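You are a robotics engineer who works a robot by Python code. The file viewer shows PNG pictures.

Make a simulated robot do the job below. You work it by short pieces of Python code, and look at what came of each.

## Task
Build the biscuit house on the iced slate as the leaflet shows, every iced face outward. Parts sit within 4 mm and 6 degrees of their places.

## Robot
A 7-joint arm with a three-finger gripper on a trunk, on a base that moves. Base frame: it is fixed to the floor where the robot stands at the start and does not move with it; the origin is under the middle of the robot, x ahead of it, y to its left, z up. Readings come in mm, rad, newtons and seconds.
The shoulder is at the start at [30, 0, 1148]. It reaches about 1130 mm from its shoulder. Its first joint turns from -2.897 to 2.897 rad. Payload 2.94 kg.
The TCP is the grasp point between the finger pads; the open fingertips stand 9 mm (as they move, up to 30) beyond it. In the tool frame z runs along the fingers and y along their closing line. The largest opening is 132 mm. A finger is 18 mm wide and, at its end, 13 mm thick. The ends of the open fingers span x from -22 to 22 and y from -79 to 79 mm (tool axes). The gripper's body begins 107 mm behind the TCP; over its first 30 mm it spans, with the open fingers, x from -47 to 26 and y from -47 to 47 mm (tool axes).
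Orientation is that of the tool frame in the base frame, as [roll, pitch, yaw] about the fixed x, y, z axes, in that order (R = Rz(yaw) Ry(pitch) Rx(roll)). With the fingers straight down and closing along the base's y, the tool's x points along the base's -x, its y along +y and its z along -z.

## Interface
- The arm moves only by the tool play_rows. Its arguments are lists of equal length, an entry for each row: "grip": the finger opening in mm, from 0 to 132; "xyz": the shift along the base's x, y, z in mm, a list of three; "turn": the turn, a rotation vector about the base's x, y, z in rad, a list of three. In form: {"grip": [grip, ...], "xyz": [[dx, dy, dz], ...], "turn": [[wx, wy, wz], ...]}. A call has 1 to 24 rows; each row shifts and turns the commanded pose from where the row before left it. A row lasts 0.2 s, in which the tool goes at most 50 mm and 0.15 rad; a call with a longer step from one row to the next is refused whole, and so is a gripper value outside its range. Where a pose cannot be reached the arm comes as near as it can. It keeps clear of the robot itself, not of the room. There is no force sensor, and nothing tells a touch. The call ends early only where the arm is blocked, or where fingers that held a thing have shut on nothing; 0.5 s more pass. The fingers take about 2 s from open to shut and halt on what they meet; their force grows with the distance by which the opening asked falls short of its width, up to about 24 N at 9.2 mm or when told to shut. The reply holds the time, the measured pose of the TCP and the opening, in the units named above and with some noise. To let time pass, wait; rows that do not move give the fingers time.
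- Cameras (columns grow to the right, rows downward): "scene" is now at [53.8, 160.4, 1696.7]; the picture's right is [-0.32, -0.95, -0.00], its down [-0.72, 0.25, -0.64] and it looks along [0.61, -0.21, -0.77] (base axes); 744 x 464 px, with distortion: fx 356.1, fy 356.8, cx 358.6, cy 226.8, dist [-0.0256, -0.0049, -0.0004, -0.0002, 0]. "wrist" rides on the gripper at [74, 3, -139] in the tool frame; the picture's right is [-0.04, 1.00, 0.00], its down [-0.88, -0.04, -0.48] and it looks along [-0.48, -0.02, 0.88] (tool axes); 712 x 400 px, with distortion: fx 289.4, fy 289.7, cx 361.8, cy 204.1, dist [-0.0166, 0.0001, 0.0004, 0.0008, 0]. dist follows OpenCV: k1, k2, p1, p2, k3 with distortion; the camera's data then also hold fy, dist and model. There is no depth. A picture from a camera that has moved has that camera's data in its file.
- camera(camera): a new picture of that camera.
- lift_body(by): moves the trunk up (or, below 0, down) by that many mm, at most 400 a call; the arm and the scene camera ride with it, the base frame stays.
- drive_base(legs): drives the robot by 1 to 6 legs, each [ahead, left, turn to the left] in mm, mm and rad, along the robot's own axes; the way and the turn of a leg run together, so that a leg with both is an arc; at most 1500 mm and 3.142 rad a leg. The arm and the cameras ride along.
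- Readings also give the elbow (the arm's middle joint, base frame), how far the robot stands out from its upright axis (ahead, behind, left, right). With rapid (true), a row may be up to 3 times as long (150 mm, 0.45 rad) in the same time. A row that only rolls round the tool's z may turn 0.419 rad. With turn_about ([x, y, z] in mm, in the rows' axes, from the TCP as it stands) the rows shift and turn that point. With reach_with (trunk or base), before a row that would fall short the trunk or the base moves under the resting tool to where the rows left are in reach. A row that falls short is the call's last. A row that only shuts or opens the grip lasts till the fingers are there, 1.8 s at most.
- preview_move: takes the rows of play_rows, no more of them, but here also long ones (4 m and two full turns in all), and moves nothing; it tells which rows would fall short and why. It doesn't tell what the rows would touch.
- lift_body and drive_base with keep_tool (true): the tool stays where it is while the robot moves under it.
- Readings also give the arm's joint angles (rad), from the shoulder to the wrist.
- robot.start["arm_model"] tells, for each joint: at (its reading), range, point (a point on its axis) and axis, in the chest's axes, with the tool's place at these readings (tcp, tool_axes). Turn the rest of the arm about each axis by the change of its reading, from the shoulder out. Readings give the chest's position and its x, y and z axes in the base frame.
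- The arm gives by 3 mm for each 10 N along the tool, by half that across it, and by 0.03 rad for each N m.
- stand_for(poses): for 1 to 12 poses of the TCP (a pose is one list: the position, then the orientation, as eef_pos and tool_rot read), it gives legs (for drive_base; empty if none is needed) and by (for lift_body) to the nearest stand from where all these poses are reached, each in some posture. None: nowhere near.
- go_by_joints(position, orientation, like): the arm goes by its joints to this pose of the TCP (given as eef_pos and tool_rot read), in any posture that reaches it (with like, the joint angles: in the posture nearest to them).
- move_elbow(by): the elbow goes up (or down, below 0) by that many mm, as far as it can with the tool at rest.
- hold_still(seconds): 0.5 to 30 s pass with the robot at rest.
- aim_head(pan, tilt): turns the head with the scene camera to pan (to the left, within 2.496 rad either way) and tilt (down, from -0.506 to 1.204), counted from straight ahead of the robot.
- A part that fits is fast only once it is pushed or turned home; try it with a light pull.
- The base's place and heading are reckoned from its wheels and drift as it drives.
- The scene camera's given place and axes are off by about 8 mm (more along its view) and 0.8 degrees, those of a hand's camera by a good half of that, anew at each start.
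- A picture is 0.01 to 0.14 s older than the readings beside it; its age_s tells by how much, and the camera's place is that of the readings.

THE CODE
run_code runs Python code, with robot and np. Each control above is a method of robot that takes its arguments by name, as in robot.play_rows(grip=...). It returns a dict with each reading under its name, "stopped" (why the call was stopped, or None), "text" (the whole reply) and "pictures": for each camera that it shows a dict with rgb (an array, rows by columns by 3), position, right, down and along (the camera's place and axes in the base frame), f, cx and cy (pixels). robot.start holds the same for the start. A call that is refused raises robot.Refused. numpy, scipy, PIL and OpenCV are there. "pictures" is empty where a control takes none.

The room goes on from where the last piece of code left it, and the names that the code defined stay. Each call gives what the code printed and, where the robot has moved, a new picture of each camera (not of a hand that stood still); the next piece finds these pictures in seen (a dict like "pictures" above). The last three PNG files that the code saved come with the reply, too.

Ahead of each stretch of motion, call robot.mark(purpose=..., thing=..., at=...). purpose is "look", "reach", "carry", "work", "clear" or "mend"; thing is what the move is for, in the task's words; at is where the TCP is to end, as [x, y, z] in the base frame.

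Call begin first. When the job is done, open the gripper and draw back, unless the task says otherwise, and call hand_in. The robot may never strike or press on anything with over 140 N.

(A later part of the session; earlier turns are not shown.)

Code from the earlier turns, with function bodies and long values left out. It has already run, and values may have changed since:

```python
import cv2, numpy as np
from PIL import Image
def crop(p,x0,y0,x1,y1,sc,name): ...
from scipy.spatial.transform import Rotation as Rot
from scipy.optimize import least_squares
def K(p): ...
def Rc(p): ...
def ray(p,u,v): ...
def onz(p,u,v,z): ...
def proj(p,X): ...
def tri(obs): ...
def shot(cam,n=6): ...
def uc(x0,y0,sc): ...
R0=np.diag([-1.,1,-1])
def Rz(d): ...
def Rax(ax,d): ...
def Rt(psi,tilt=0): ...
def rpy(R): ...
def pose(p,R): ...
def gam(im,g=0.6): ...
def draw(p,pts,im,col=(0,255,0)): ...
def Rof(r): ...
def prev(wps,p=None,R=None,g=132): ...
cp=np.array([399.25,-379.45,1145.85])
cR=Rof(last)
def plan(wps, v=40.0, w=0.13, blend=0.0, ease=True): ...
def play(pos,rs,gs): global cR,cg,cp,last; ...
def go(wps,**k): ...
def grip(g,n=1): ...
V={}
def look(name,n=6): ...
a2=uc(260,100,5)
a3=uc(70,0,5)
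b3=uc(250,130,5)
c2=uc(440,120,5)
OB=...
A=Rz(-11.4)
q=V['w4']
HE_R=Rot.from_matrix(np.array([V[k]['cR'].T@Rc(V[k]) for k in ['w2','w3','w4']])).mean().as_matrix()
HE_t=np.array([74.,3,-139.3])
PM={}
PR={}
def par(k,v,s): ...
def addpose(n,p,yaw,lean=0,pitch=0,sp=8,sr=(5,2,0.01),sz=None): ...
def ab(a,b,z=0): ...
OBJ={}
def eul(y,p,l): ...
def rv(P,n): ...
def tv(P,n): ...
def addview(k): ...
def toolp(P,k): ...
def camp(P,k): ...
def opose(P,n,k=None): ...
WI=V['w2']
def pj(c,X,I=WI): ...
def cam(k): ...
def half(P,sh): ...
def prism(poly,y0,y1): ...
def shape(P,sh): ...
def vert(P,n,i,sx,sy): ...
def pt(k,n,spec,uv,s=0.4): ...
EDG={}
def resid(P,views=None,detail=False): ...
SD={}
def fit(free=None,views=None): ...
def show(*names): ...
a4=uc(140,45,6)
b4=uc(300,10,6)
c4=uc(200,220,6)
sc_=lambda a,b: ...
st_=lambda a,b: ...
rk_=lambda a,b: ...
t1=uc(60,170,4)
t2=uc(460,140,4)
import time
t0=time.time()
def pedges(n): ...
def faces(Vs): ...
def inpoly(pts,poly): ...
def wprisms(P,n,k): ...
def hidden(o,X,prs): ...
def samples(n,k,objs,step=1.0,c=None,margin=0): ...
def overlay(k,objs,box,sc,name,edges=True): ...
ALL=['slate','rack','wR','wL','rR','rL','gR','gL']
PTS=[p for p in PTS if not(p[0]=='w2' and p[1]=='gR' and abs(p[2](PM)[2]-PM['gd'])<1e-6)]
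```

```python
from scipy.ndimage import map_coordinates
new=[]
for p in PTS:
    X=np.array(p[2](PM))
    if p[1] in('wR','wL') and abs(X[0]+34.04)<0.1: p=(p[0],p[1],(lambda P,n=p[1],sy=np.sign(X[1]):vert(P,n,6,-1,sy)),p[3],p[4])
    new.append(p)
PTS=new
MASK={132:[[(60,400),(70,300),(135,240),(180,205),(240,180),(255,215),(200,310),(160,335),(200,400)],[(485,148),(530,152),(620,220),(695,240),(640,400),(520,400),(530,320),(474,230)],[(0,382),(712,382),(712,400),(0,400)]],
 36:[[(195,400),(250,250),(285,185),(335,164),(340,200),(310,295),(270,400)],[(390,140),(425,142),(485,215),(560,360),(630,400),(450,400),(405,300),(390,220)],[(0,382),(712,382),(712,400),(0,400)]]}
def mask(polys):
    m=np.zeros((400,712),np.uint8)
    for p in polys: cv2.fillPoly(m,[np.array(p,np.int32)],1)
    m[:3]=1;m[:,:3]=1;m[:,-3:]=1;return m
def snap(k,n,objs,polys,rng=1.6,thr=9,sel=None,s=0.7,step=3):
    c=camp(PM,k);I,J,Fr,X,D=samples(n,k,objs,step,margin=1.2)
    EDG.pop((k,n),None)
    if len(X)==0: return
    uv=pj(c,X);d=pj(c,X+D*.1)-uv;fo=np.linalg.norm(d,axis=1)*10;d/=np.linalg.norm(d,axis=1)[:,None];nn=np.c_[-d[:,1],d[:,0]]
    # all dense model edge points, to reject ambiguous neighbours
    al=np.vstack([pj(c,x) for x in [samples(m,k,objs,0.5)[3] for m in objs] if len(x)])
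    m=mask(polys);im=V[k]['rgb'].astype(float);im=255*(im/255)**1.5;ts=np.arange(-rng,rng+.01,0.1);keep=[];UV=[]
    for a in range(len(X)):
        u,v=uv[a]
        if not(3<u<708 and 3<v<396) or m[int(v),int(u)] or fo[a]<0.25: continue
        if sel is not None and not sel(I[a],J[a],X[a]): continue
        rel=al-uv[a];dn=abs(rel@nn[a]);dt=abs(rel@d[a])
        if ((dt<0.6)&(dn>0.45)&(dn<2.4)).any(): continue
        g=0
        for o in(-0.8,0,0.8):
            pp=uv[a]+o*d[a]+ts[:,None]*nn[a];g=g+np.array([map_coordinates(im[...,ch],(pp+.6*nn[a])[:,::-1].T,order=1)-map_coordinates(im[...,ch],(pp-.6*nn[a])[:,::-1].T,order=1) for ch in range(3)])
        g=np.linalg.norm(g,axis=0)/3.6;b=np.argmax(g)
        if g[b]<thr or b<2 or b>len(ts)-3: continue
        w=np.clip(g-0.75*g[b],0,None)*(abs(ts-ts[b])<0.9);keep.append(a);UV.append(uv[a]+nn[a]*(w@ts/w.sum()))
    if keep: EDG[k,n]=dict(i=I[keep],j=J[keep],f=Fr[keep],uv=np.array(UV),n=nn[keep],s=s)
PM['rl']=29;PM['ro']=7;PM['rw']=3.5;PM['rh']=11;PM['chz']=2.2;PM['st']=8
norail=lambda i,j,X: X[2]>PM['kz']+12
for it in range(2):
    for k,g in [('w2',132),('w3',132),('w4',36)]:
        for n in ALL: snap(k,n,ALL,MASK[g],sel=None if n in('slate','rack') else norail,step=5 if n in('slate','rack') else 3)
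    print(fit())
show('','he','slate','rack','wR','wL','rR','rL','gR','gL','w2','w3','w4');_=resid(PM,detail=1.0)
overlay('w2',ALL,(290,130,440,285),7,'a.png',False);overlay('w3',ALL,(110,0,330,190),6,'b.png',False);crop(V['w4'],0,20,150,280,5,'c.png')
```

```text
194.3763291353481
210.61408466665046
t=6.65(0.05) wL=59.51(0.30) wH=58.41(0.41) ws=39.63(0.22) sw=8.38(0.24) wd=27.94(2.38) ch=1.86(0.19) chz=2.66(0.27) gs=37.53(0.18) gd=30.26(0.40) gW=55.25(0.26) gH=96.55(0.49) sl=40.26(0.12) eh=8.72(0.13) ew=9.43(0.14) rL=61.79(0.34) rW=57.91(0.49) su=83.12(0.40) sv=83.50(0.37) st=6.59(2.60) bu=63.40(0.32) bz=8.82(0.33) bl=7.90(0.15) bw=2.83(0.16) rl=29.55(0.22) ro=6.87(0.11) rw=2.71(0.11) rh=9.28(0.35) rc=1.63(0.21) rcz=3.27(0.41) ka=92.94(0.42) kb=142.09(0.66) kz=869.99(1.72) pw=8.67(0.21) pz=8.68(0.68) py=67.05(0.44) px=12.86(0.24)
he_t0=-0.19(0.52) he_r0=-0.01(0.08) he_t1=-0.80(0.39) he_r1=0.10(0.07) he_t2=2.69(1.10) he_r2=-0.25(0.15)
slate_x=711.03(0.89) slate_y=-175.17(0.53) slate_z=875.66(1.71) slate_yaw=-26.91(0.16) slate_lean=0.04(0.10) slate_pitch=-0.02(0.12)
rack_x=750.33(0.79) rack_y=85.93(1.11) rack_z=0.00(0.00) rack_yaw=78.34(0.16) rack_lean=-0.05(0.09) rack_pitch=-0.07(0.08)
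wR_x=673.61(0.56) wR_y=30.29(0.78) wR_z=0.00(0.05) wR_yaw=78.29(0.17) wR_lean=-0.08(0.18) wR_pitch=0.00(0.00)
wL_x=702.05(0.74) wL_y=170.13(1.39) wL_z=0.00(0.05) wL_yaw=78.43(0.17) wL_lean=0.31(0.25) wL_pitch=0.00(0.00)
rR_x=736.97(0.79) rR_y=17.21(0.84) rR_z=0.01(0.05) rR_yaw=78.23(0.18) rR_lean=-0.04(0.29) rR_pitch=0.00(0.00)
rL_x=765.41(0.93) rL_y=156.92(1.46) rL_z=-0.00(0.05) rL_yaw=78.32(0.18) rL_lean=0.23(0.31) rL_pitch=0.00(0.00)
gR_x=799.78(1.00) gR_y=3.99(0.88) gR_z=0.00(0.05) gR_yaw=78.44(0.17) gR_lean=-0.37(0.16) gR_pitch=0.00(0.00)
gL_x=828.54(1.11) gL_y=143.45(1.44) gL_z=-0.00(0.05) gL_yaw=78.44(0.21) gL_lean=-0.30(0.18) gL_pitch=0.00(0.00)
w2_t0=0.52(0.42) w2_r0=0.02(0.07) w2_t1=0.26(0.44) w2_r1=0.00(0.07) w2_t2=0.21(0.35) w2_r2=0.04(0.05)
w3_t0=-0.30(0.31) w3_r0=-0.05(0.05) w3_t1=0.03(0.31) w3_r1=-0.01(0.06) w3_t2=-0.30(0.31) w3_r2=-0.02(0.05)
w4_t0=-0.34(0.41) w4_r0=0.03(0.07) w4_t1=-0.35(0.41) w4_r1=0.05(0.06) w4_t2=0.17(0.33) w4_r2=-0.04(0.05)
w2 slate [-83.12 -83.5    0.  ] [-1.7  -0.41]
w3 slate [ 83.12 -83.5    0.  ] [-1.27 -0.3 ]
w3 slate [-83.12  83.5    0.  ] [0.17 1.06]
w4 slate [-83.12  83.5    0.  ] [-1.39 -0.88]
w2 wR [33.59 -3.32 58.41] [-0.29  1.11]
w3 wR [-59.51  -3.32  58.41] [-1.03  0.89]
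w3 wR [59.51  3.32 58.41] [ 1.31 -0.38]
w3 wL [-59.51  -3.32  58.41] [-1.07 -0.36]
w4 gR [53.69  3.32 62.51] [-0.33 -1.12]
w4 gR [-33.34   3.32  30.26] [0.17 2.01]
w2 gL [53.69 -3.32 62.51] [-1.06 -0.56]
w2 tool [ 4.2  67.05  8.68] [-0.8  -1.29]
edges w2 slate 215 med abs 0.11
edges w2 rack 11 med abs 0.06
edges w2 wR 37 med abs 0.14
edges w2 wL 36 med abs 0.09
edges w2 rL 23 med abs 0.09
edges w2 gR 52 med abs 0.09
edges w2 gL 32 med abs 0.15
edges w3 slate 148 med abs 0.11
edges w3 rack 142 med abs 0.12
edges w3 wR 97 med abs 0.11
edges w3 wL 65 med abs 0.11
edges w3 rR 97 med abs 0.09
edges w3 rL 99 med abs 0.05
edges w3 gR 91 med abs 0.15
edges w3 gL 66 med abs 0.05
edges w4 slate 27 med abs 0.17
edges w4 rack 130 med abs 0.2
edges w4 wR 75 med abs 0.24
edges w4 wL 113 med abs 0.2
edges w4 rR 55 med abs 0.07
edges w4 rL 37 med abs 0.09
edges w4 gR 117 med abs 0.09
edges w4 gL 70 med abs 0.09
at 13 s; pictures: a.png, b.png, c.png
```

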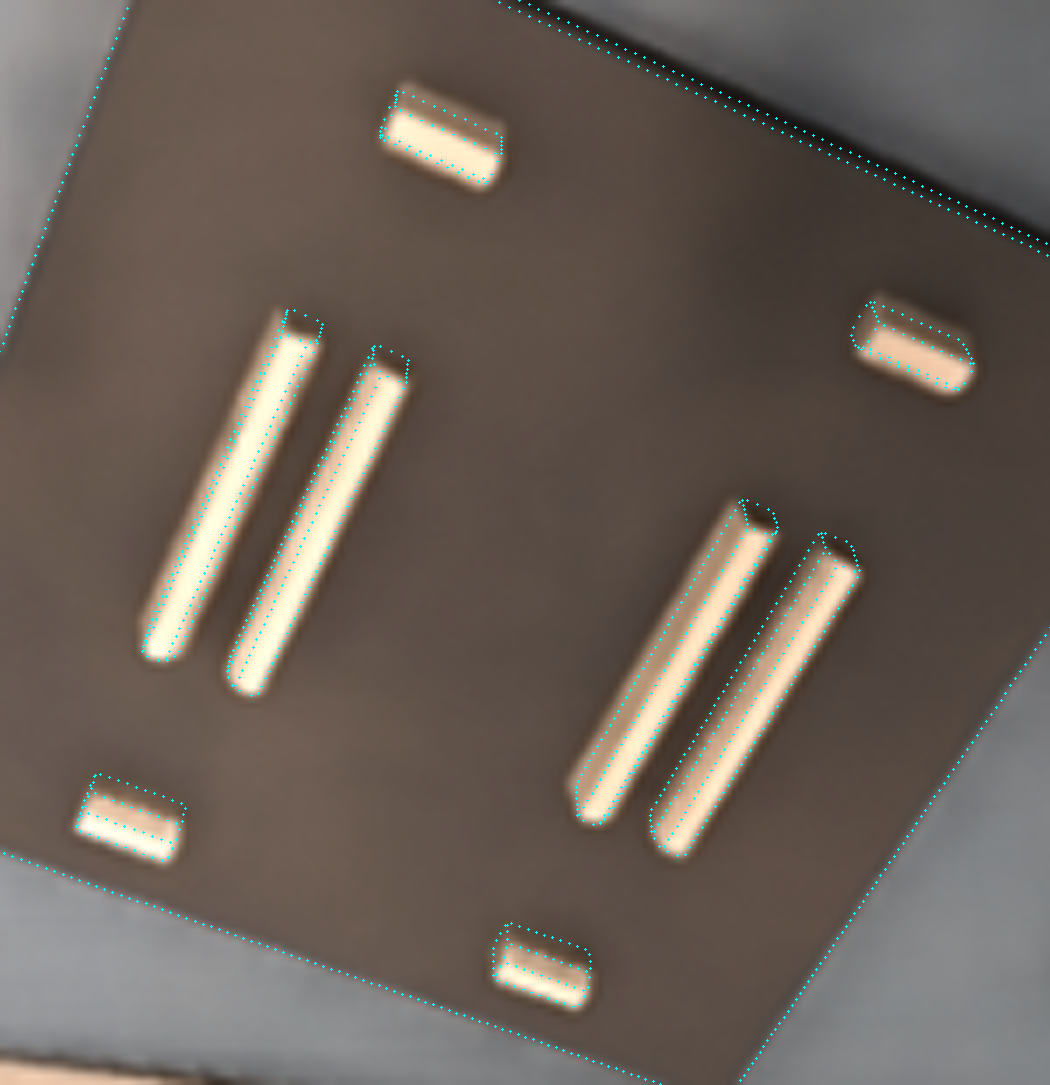

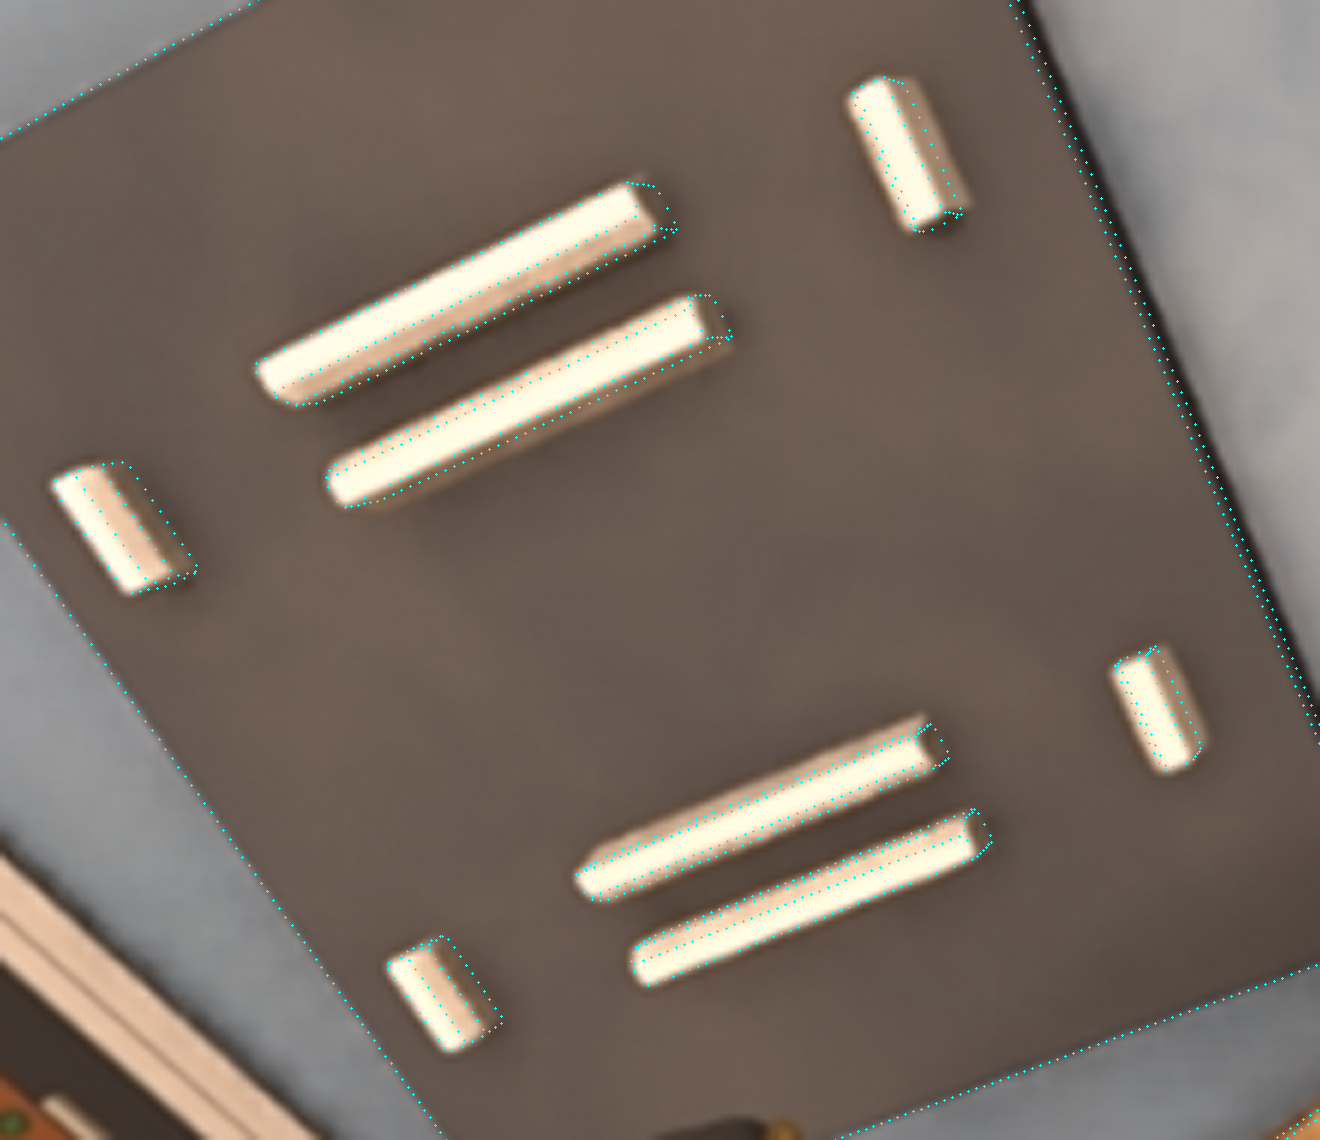

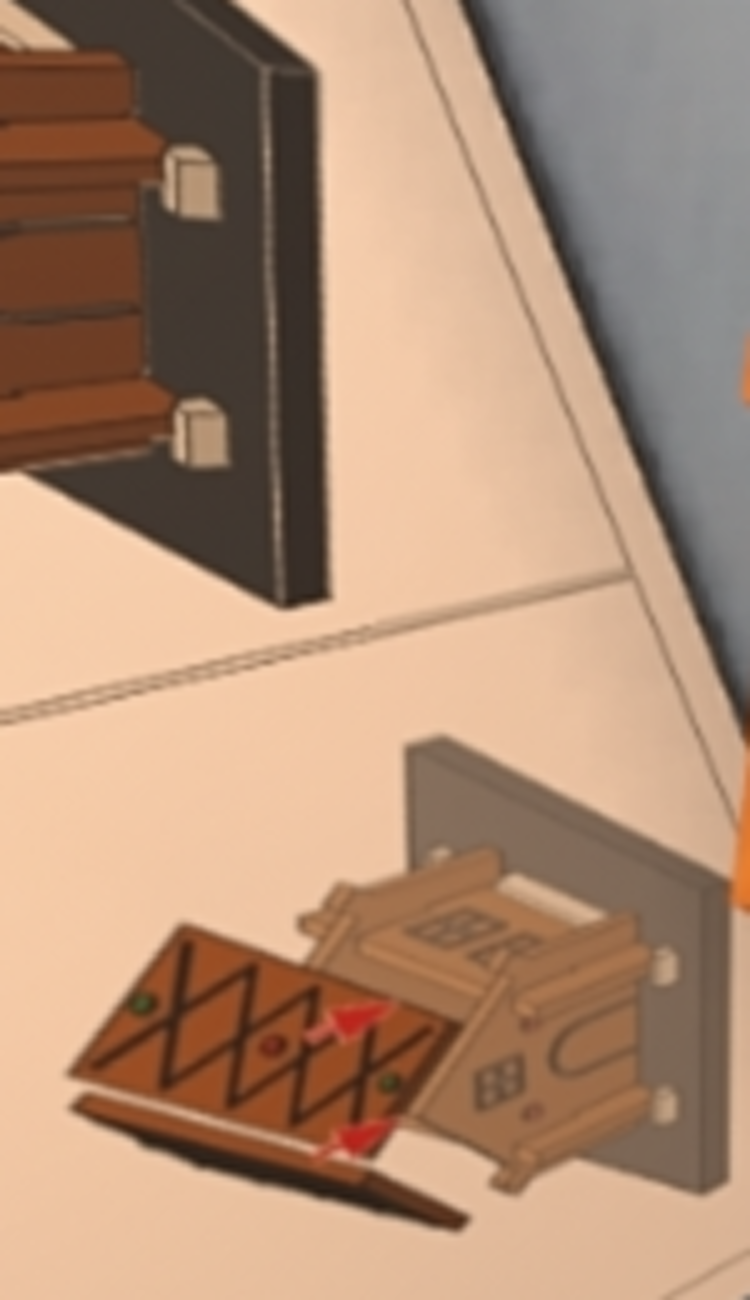

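```python
def toolray(u,v):
    q=dict(WI);q['position']=HE_t+tv(PM,'he_t');q['right'],q['down'],q['along']=(rv(PM,'he_r')@HE_R).T;return ray(q,u,v)
def tool_at(uv,ax,val):
    o,d=toolray(*uv);return o+d*(val-o[ax])/d[ax]
print('tip f1',tool_at(b4(566,823),0,21.6),'tip thumb',tool_at(b4(197,966),0,8.7),'pad1 base',tool_at(b4(610,903),0,21.6),'pad2 base',tool_at(b4(655,1030),0,21.6),'pad3 base',tool_at(b4(729,1203),0,21.6))
e4=uc(250,90,4)
print('knuckles',[tool_at(e4(*a),0,9) for a in [(162,412),(105,520),(22,672)]])
pw,Rw=opose(PM,'wR');tg=np.array([pw[0],pw[1],934.])
robot.mark(purpose='reach',thing='first side wall biscuit',at=tg.tolist())
go([(tg,Rt(78.3),30)],v=20)
q=look('w5')
grip(1.0)
q=look('w6');crop(V['w5'],220,0,520,400,3,'a.png');crop(q,220,0,520,400,3,'b.png')
```

```text
tip f1 [21.6  19.19 31.06] tip thumb [  8.7  -18.45  29.09] pad1 base [21.6  20.73  7.55] pad2 base [ 21.6   20.75 -19.82] pad3 base [ 21.6   21.53 -45.61]
knuckles [array([  9.  , -37.95,  -0.66]), array([  9.  , -38.33, -27.72]), array([  9.  , -38.98, -54.01])]
rows 4 t 13.8 cmd [673.61  30.29 934.  ] err [-0.41  1.41  0.2 ] roterr(deg) [0.03 0.15 0.34] gap 30.6 q [-0.051, 0.279, 0.719, 1.299, 0.002, 0.843, -1.321] trunk [-212.0, 328.0]
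rows 1 t 15.0 cmd [673.61  30.29 934.  ] err [-0.61  1.81  0.2 ] roterr(deg) [-0.06 -0.02  0.4 ] gap 6.7 q [-0.051, 0.279, 0.719, 1.299, 0.0, 0.843, -1.319] trunk [-212.0, 328.0]
at 15 s; pictures: scene, wrist, a.png, b.png
```

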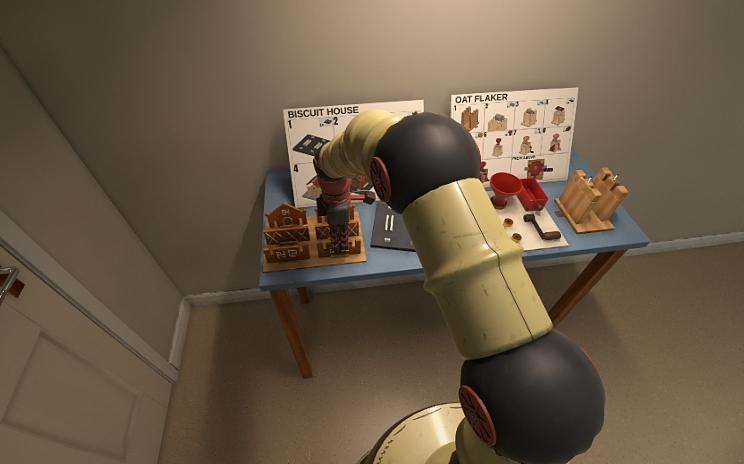

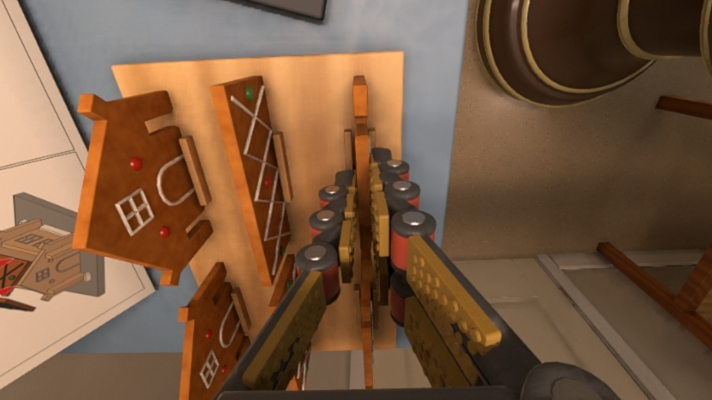

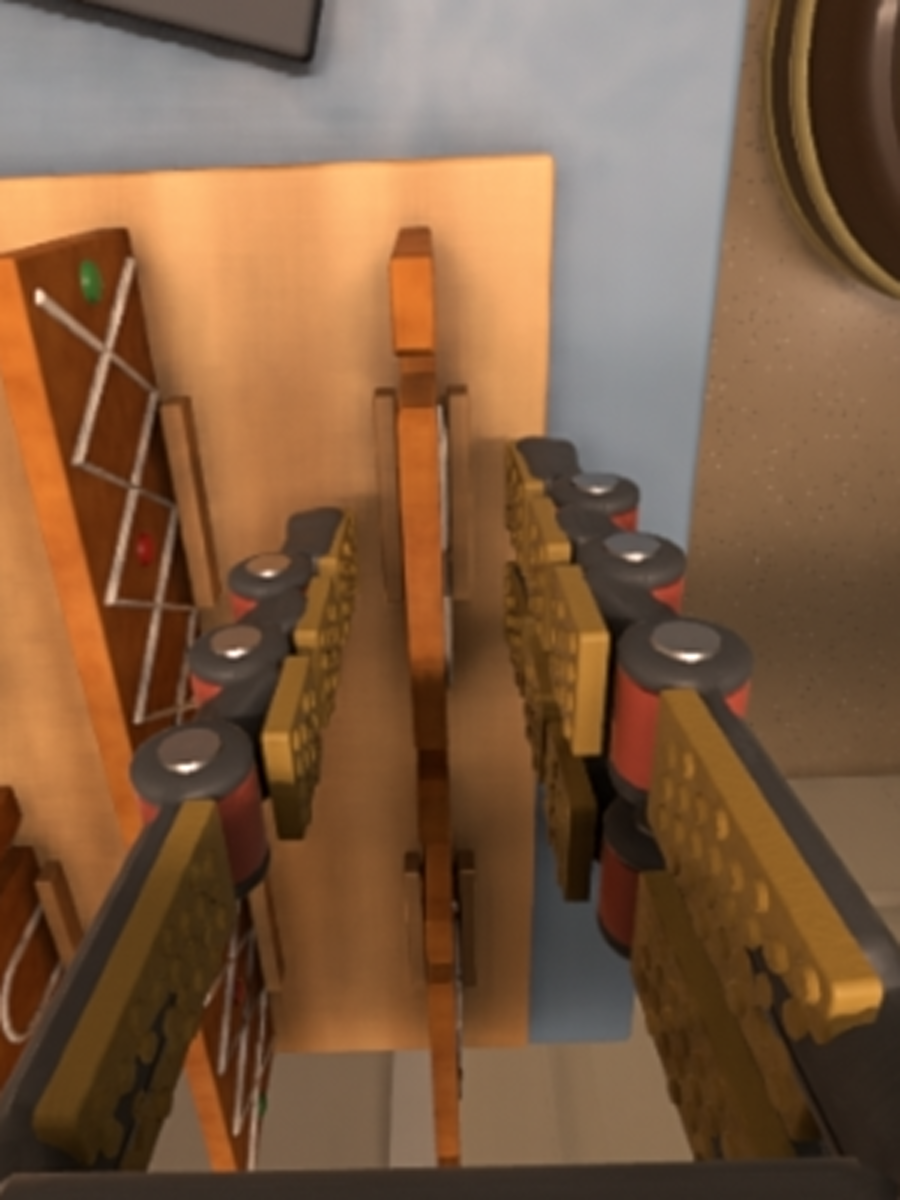

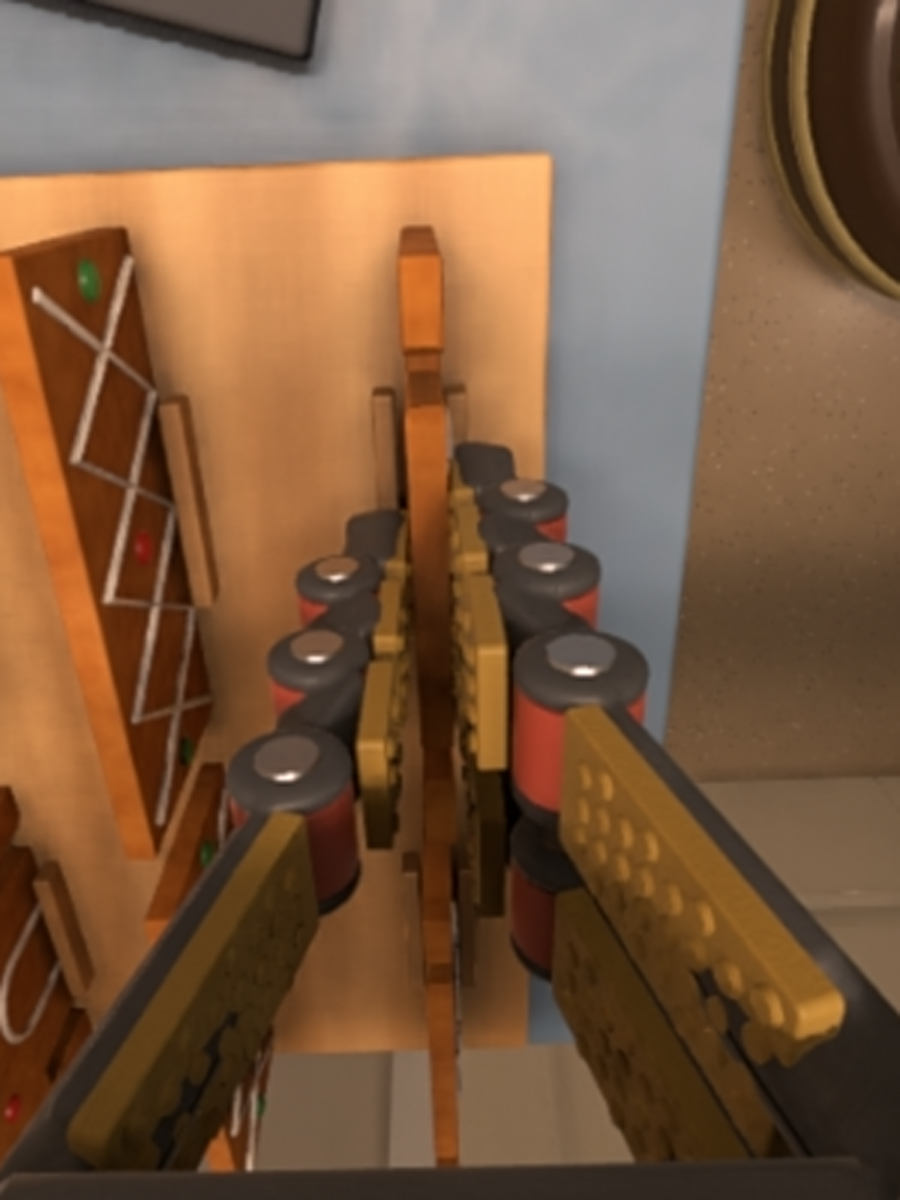

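```python
for k,q in V.items():
    Rq=Rc(q)@HE_R.T
    print(k,'eef-cmd',q['eef']-q['cp'],'cam-cmd',q['position']-Rq@HE_t-q['cp'],'rot',np.degrees(Rot.from_matrix(q['R']@q['cR'].T).as_rotvec()),np.degrees(Rot.from_matrix(Rq@q['cR'].T).as_rotvec()))
```

```text
w1 eef-cmd [ 0.15 -0.25  0.35] cam-cmd [ 2.3   0.05 -0.14] rot [0. 0. 0.] [-0.02  0.03  0.19]
w2 eef-cmd [0.5 1.2 1.7] cam-cmd [0.05 1.77 2.72] rot [ 0.09  0.11 -0.09] [ 0.09 -0.02  0.03]
w3 eef-cmd [-0.2  0.8 -0.2] cam-cmd [-0.81  0.82  1.12] rot [-0.11 -0.1  -0.05] [-0.04 -0.06  0.02]
w4 eef-cmd [0.7 1.6 0.7] cam-cmd [1.95 1.24 1.06] rot [0.12 0.01 0.04] [-0.04 -0.01 -0.04]
w5 eef-cmd [-0.41  1.41  0.2 ] cam-cmd [0.74 1.98 0.71] rot [0.03 0.15 0.34] [0.05 0.17 0.3 ]
w6 eef-cmd [-0.61  1.81  0.2 ] cam-cmd [0.5  2.34 0.72] rot [-0.06 -0.02  0.4 ] [-0.01  0.23  0.3 ]
at 15 s; pictures: none, as the robot has not moved
```

```python
OFFE=np.array([0,1.35,0.5]);OFFC=np.array([0.5,1.6,1.25])
def addview(k):
    q=V[k];Rq=Rc(q)@HE_R.T;q['Rm']=Rot.from_matrix(np.array([q['R'],Rq,Rq])).mean().as_matrix()
    q['pm']=0.15*q['cp']+0.55*(q['eef']-OFFE)+0.3*(q['position']-Rq@HE_t-OFFC)
    for i in range(3): par(f'{k}_t{i}',0,0.45);par(f'{k}_r{i}',0,0.08)
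def toolp(P,k): q=V[k];return q['pm']+tv(P,k+'_t'),rv(P,k+'_r')@q['Rm']
def setpose(n,p,R,**k):
    y,pi_,l=Rot.from_matrix(R).as_euler('ZYX',degrees=True);addpose(n,p,y,l,pi_,**k)
def hold(new,old,k):
    p,R=opose(PM,old,k);tp,tR=toolp(PM,k);tR=tR@R0;OBJ[new]=(OBJ[old][0],'tool');setpose(new,tR.T@(p-tp),tR.T@R,sp=1.0,sr=(1,1.5,0.5))
for k in ['w2','w3','w4','w5','w6']: addview(k)
MASK[30]=[[(200,400),(258,250),(292,183),(342,164),(346,200),(320,290),(275,400)],[(384,140),(420,142),(476,215),(560,360),(630,400),(445,400),(402,300),(384,220)],MASK[36][2]]
MASK[6]=[[(205,400),(290,250),(315,183),(355,164),(358,300),(325,310),(280,400)],[(369,142),(400,145),(442,215),(540,360),(630,400),(440,400),(400,330),(372,310)],MASK[36][2]]
hold('hA','wR','w6');par('hA_y',0,1.0)
ST=[n for n in ALL if n!='wR']
def snapall(k,objs,polys,rng=1.6,only=None):
    for n in (only or objs): snap(k,n,objs,polys,rng=rng,sel=norail if OBJ[n][1]=='kz' and n!='rack' else ((lambda i,j,X:X[2]>PM['slate_z']+13) if OBJ[n][1]=='slate' else None),step=5 if n in('slate','rack') else 3)
for rg in(3,1.6):
    snapall('w5',ALL,MASK[30],rg);snapall('w6',ST+['hA'],MASK[6],rg);fit(['w5','w6','hA'],['w5','w6'])
t0=time.time();print(fit(),time.time()-t0)
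show('','he','slate','rack','wR','wL','hA','w2','w3','w4','w5','w6');overlay('w6',ST+['hA'],(60,0,440,330),4,'a.png')
```

```text
336.46593676714645 17.330673694610596
t=6.71(0.03) wL=59.82(0.22) wH=58.96(0.35) ws=39.93(0.17) sw=8.70(0.13) wd=28.03(1.31) ch=1.77(0.14) chz=2.73(0.24) gs=37.78(0.12) gd=30.51(0.32) gW=55.69(0.18) gH=97.15(0.37) sl=40.19(0.09) eh=8.84(0.09) ew=9.48(0.11) rL=62.26(0.26) rW=58.28(0.41) su=83.73(0.31) sv=84.08(0.25) st=6.65(2.60) bu=63.84(0.26) bz=8.89(0.33) bl=7.96(0.15) bw=2.85(0.16) rl=29.75(0.20) ro=6.91(0.11) rw=2.73(0.11) rh=9.38(0.34) rc=1.64(0.21) rcz=3.28(0.42) ka=93.62(0.29) kb=143.10(0.47) kz=868.05(1.21) pw=8.61(0.22) pz=8.55(0.66) py=66.95(0.37) px=12.86(0.25)
he_t0=-0.40(0.42) he_r0=0.05(0.07) he_t1=-0.48(0.35) he_r1=0.13(0.05) he_t2=2.73(0.93) he_r2=-0.16(0.14)
slate_x=712.05(0.70) slate_y=-175.75(0.48) slate_z=873.95(1.24) slate_yaw=-26.98(0.15) slate_lean=0.03(0.10) slate_pitch=-0.02(0.12)
rack_x=752.00(0.51) rack_y=87.09(0.78) rack_z=0.00(0.00) rack_yaw=78.28(0.14) rack_lean=-0.07(0.09) rack_pitch=-0.06(0.07)
wR_x=674.62(0.37) wR_y=31.07(0.53) wR_z=-0.00(0.05) wR_yaw=78.23(0.15) wR_lean=-0.13(0.16) wR_pitch=0.00(0.00)
wL_x=702.99(0.52) wL_y=171.82(0.95) wL_z=0.00(0.05) wL_yaw=78.40(0.15) wL_lean=0.68(0.19) wL_pitch=0.00(0.00)
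hA_x=0.45(0.50) hA_y=-0.22(0.40) hA_z=-63.90(0.92) hA_yaw=-0.39(0.17) hA_lean=-0.52(0.38) hA_pitch=-0.07(0.31)
w2_t0=0.21(0.37) w2_r0=-0.01(0.06) w2_t1=-0.08(0.39) w2_r1=0.01(0.07) w2_t2=-0.44(0.30) w2_r2=0.05(0.05)
w3_t0=0.39(0.25) w3_r0=0.01(0.05) w3_t1=0.41(0.24) w3_r1=-0.02(0.06) w3_t2=0.14(0.25) w3_r2=-0.00(0.04)
w4_t0=-0.34(0.25) w4_r0=0.05(0.05) w4_t1=-0.13(0.25) w4_r1=0.06(0.06) w4_t2=-0.01(0.23) w4_r2=0.00(0.04)
w5_t0=-0.17(0.24) w5_r0=-0.04(0.05) w5_t1=-0.11(0.25) w5_r1=-0.04(0.06) w5_t2=0.25(0.25) w5_r2=-0.05(0.04)
w6_t0=-0.24(0.25) w6_r0=-0.01(0.05) w6_t1=-0.16(0.25) w6_r1=0.03(0.06) w6_t2=0.16(0.25) w6_r2=-0.04(0.04)
at 15 s; pictures: a.png
```

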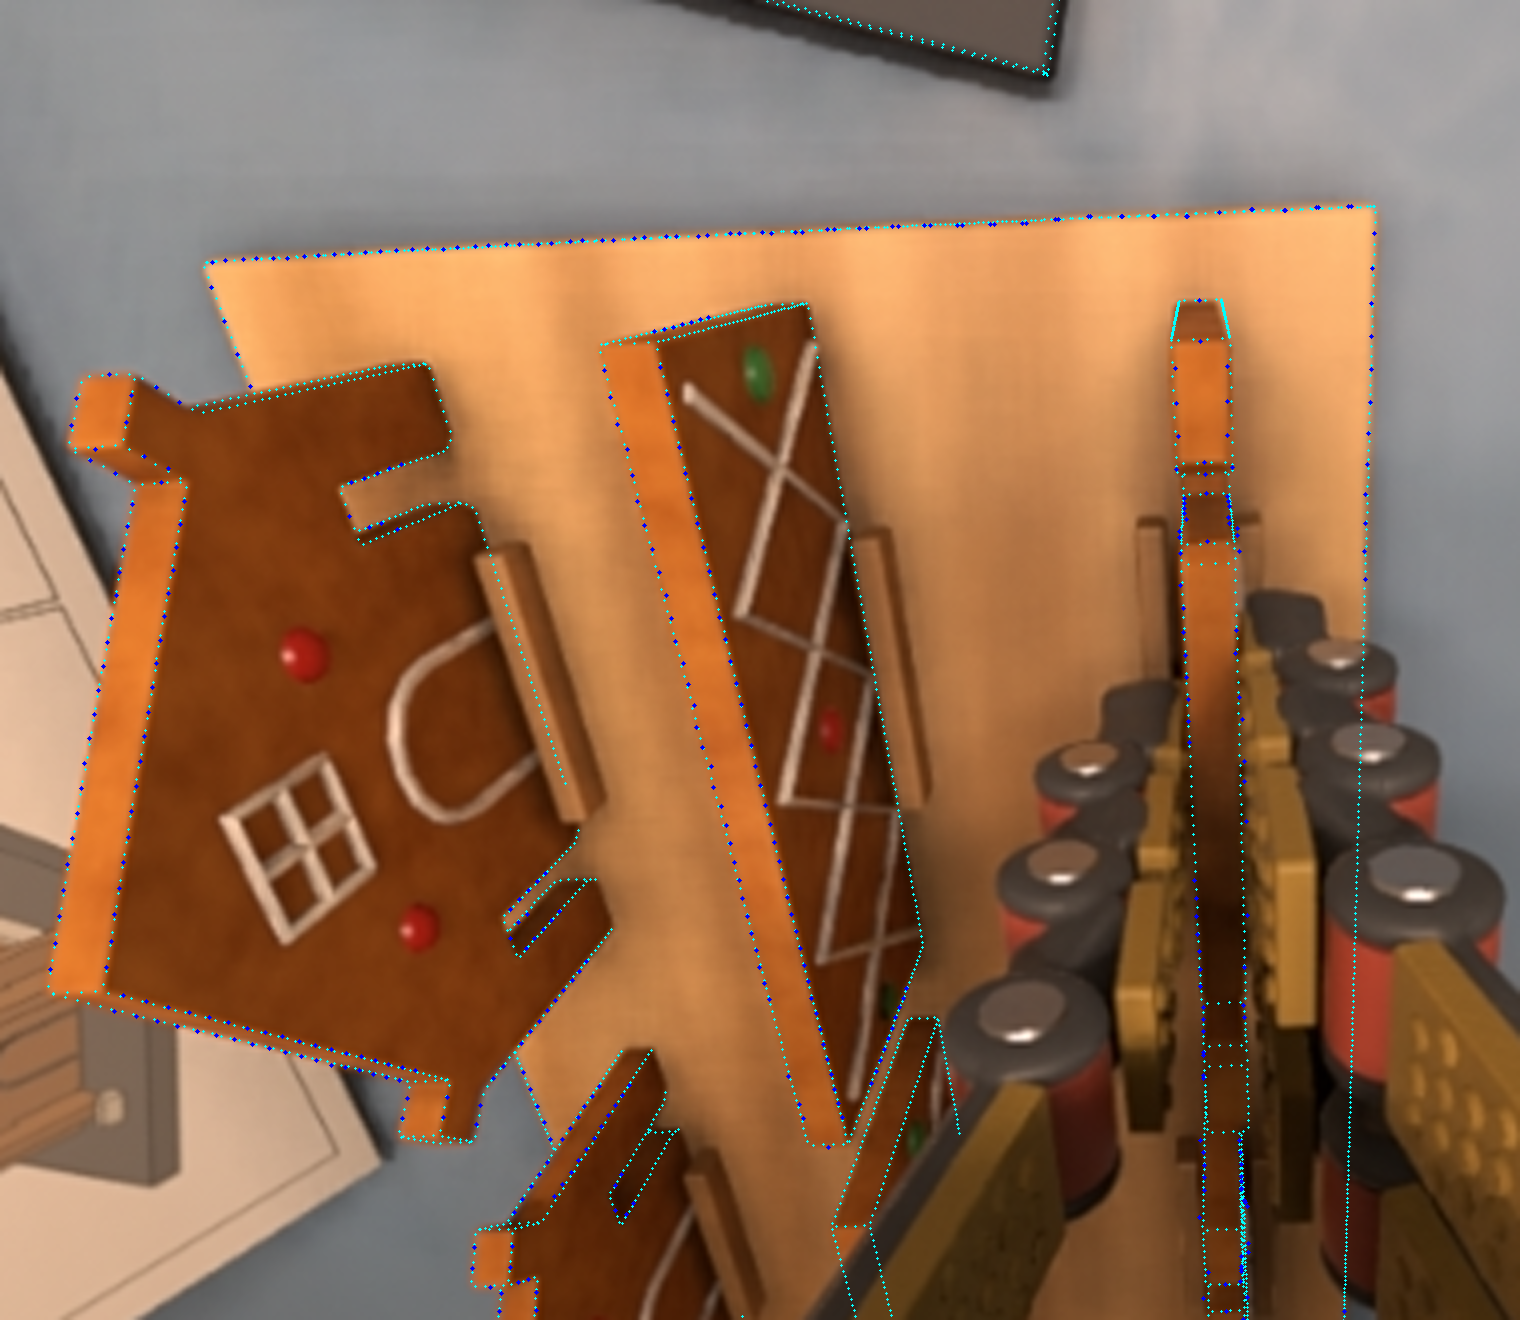

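```python
TIES=[]
_res0=resid
def resid(P,views=None,detail=False):
    out=[_res0(P,views,detail)]
    for new,old,k,s in TIES:
        if views and k not in views: continue
        p,R=opose(P,new,k);p0,R0_=opose(P,old,k);out.append((R0_.T@(p-p0))/np.array(s))
    return np.concatenate(out)
def hold(new,old,k,s=(0.3,1.5,0.3)):
    p,R=opose(PM,old,k);tp,tR=toolp(PM,k);tR=tR@R0;OBJ[new]=(OBJ[old][0],'tool');setpose(new,tR.T@(p-tp),tR.T@R,sp=4.0,sr=(1,1.5,0.3));TIES.append((new,old,k,s))
hold('hA','wR','w6');fit(['hA','w6'],['w6']);snapall('w6',ST+['hA'],MASK[6],only=['hA']);fit(['hA','w6'],['w6']);show('hA')
def hrel(h): return np.array([PM[h+'_x'],PM[h+'_y'],PM[h+'_z']]),eul(PM[h+'_yaw'],PM[h+'_pitch'],PM[h+'_lean'])
def SL(u,v,z=0): return np.array([PM['slate_x'],PM['slate_y'],PM['slate_z']])+Rz(PM['slate_yaw'])@np.array([u,v,z])
def target(h,u,v,yaw):
    hp,hR=hrel(h);psi=PM['slate_yaw']+yaw-PM[h+'_yaw'];return SL(u,v)-Rz(psi)@hp,psi
tg,psi=target('hA',0,PM['gs'],0);print(tg,psi)
robot.mark(purpose='carry',thing='first side wall biscuit',at=tg.tolist())
up=np.array([0,0,1.])
go([(cp+up*18,cR,1,14),(cp+up*74,cR,1,35),(tg+up*62,Rt(psi),1,40),(tg+up*18,Rt(psi),1,25)],w=0.14,blend=0.5)
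q=look('w7');crop(q,180,0,560,400,3,'a.png')
S7=shot('scene');crop(S7,340,170,460,270,8,'b.png')
```

```text
hA_x=0.81(0.21) hA_y=-0.34(0.37) hA_z=-65.79(0.31) hA_yaw=-0.40(0.10) hA_lean=-0.57(0.39) hA_pitch=-0.12(0.21)
[ 728.61 -141.41  939.74] -26.57436099629022
rows 19 t 19.7 cmd [ 728.61 -141.41  957.74] err [-0.51  1.31 -0.34] roterr(deg) [-0.21  0.17  0.13] gap 6.7 q [0.208, 0.449, 0.592, 1.121, -0.002, 0.977, 0.255] trunk [-212.0, 328.0]
at 20 s; pictures: scene, wrist, a.png, b.png
```

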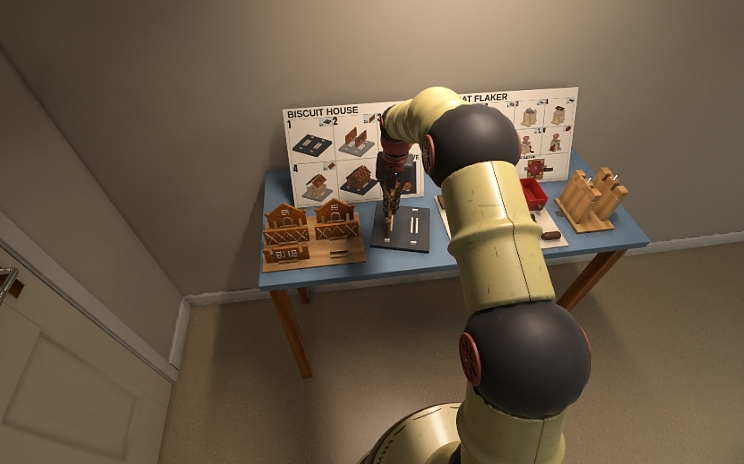

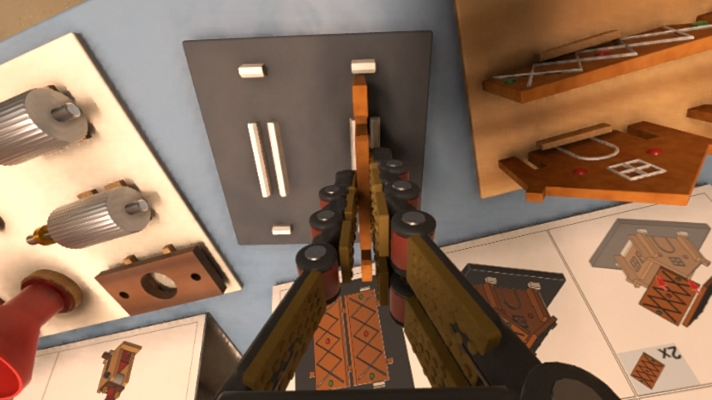

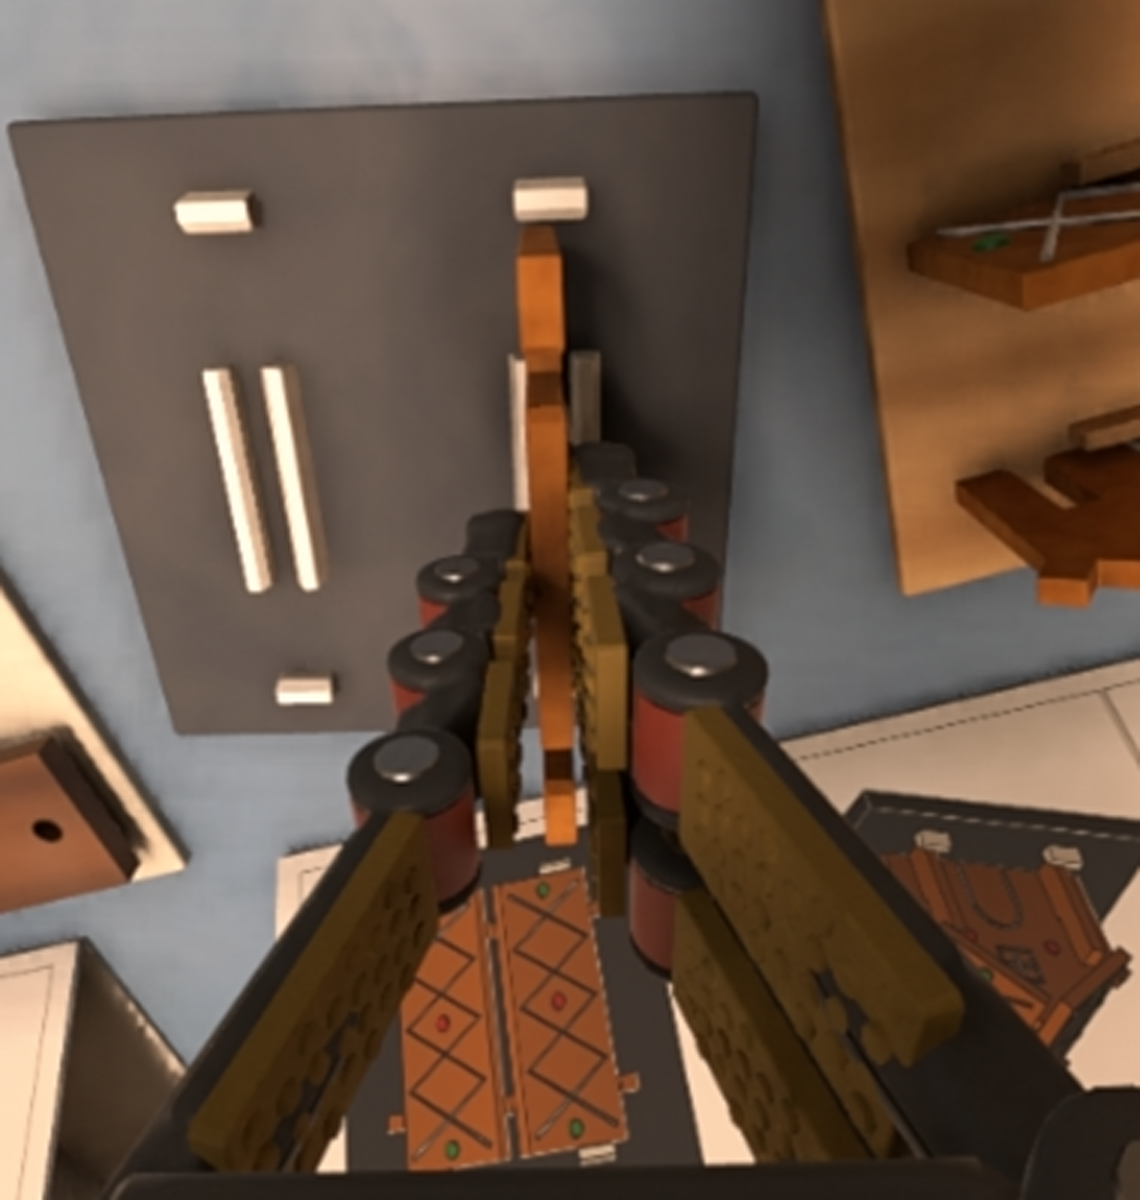

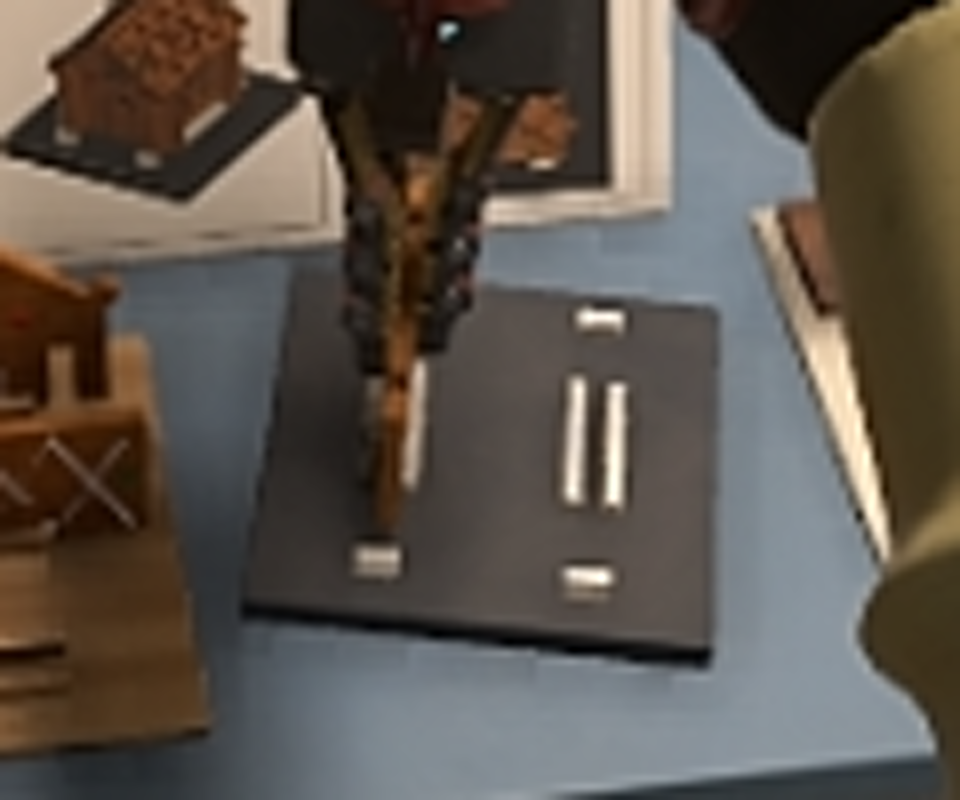

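```python
addview('w7');f7=uc(180,0,3)
for a_,b_,uv in [(-1,-1,(212,215)),(-1,1,(550,202)),(1,-1,(304,696))]: pt('w7','slate',st_(a_,b_),f7(*uv),0.8)
for a_,b_,uv in [(-1,-1,(8,124)),(-1,1,(758,91)),(1,-1,(176,736))]: pt('w7','slate',sc_(a_,b_),f7(*uv),0.8)
pt('w7','rack',rk_(-1,-1),f7(905,596),0.6);pt('w7','hA',(1,1,1),f7(577,843));pt('w7','hA',(1,1,-1),f7(547,844));pt('w7','gR',(9,-1,-1),f7(1088,606));pt('w7','gR',(8,-1,-1),f7(1039,603))
fit(['w7'],['w7'])
for rg in(3.5,2,1.6):
    snapall('w7',ST+['hA'],MASK[6],rg);fit(['w7','hA'],['w6','w7'])
show('w7');print(fit())
snapall('w7',ST+['hA'],MASK[6]);print(fit())
show('','he','slate','hA','w2','w3','w4','w5','w6','w7')
def inslate(n,k):
    p,R=opose(PM,n,k);sp,sR=opose(PM,'slate');return sR.T@(p-sp),Rot.from_matrix(sR.T@R).as_euler('ZYX',degrees=True)
print(inslate('hA','w7'));overlay('w7',ST+['hA'],(175,20,445,290),5,'a.png',False);overlay('w7',ST+['hA'],(445,0,712,220),5,'b.png',False)
```

```text
w7_t0=-0.14(0.09) w7_r0=-0.10(0.04) w7_t1=-1.50(0.09) w7_r1=-0.02(0.05) w7_t2=0.55(0.09) w7_r2=0.08(0.02)
375.328245201235
377.3092183096335
t=6.73(0.03) wL=60.00(0.21) wH=59.17(0.34) ws=40.07(0.15) sw=8.79(0.13) wd=28.51(1.14) ch=1.76(0.13) chz=2.79(0.23) gs=37.85(0.11) gd=30.45(0.31) gW=55.91(0.17) gH=97.35(0.35) sl=40.19(0.09) eh=8.84(0.09) ew=9.56(0.10) rL=62.32(0.23) rW=58.72(0.37) su=84.49(0.26) sv=84.42(0.24) st=5.55(2.60) bu=63.77(0.22) bz=9.61(0.26) bl=7.91(0.12) bw=3.04(0.11) rl=29.79(0.17) ro=6.92(0.07) rw=2.79(0.07) rh=9.68(0.26) rc=1.80(0.13) rcz=2.99(0.31) ka=93.88(0.28) kb=143.53(0.45) kz=866.11(1.18) pw=8.58(0.20) pz=8.51(0.67) py=66.44(0.31) px=12.76(0.23)
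he_t0=-1.05(0.32) he_r0=0.03(0.06) he_t1=-0.89(0.26) he_r1=0.11(0.05) he_t2=3.91(0.88) he_r2=-0.34(0.11)
slate_x=713.12(0.49) slate_y=-175.26(0.36) slate_z=871.63(1.18) slate_yaw=-26.82(0.11) slate_lean=0.06(0.08) slate_pitch=0.01(0.10)
hA_x=1.73(0.44) hA_y=-0.67(0.32) hA_z=-67.52(1.13) hA_yaw=-0.06(0.12) hA_lean=-0.75(0.28) hA_pitch=-0.08(0.18)
w2_t0=0.21(0.35) w2_r0=-0.01(0.05) w2_t1=0.16(0.33) w2_r1=0.03(0.06) w2_t2=-0.45(0.28) w2_r2=0.06(0.04)
w3_t0=0.27(0.24) w3_r0=0.01(0.04) w3_t1=0.43(0.23) w3_r1=-0.01(0.05) w3_t2=0.14(0.23) w3_r2=0.00(0.04)
w4_t0=-0.28(0.24) w4_r0=0.06(0.05) w4_t1=-0.13(0.24) w4_r1=0.04(0.06) w4_t2=-0.09(0.22) w4_r2=0.01(0.04)
w5_t0=-0.10(0.24) w5_r0=-0.04(0.05) w5_t1=-0.08(0.24) w5_r1=-0.03(0.05) w5_t2=0.06(0.24) w5_r2=-0.05(0.04)
w6_t0=-0.17(0.24) w6_r0=-0.01(0.05) w6_t1=-0.13(0.24) w6_r1=0.03(0.06) w6_t2=-0.03(0.24) w6_r2=-0.04(0.04)
w7_t0=-0.10(0.32) w7_r0=-0.02(0.06) w7_t1=-0.36(0.36) w7_r1=-0.01(0.07) w7_t2=0.48(0.24) w7_r2=-0.00(0.04)
(array([ 0.24, 35.53, 18.06]), array([ 0.3 ,  0.04, -1.01]))
at 20 s; pictures: a.png, b.png
```

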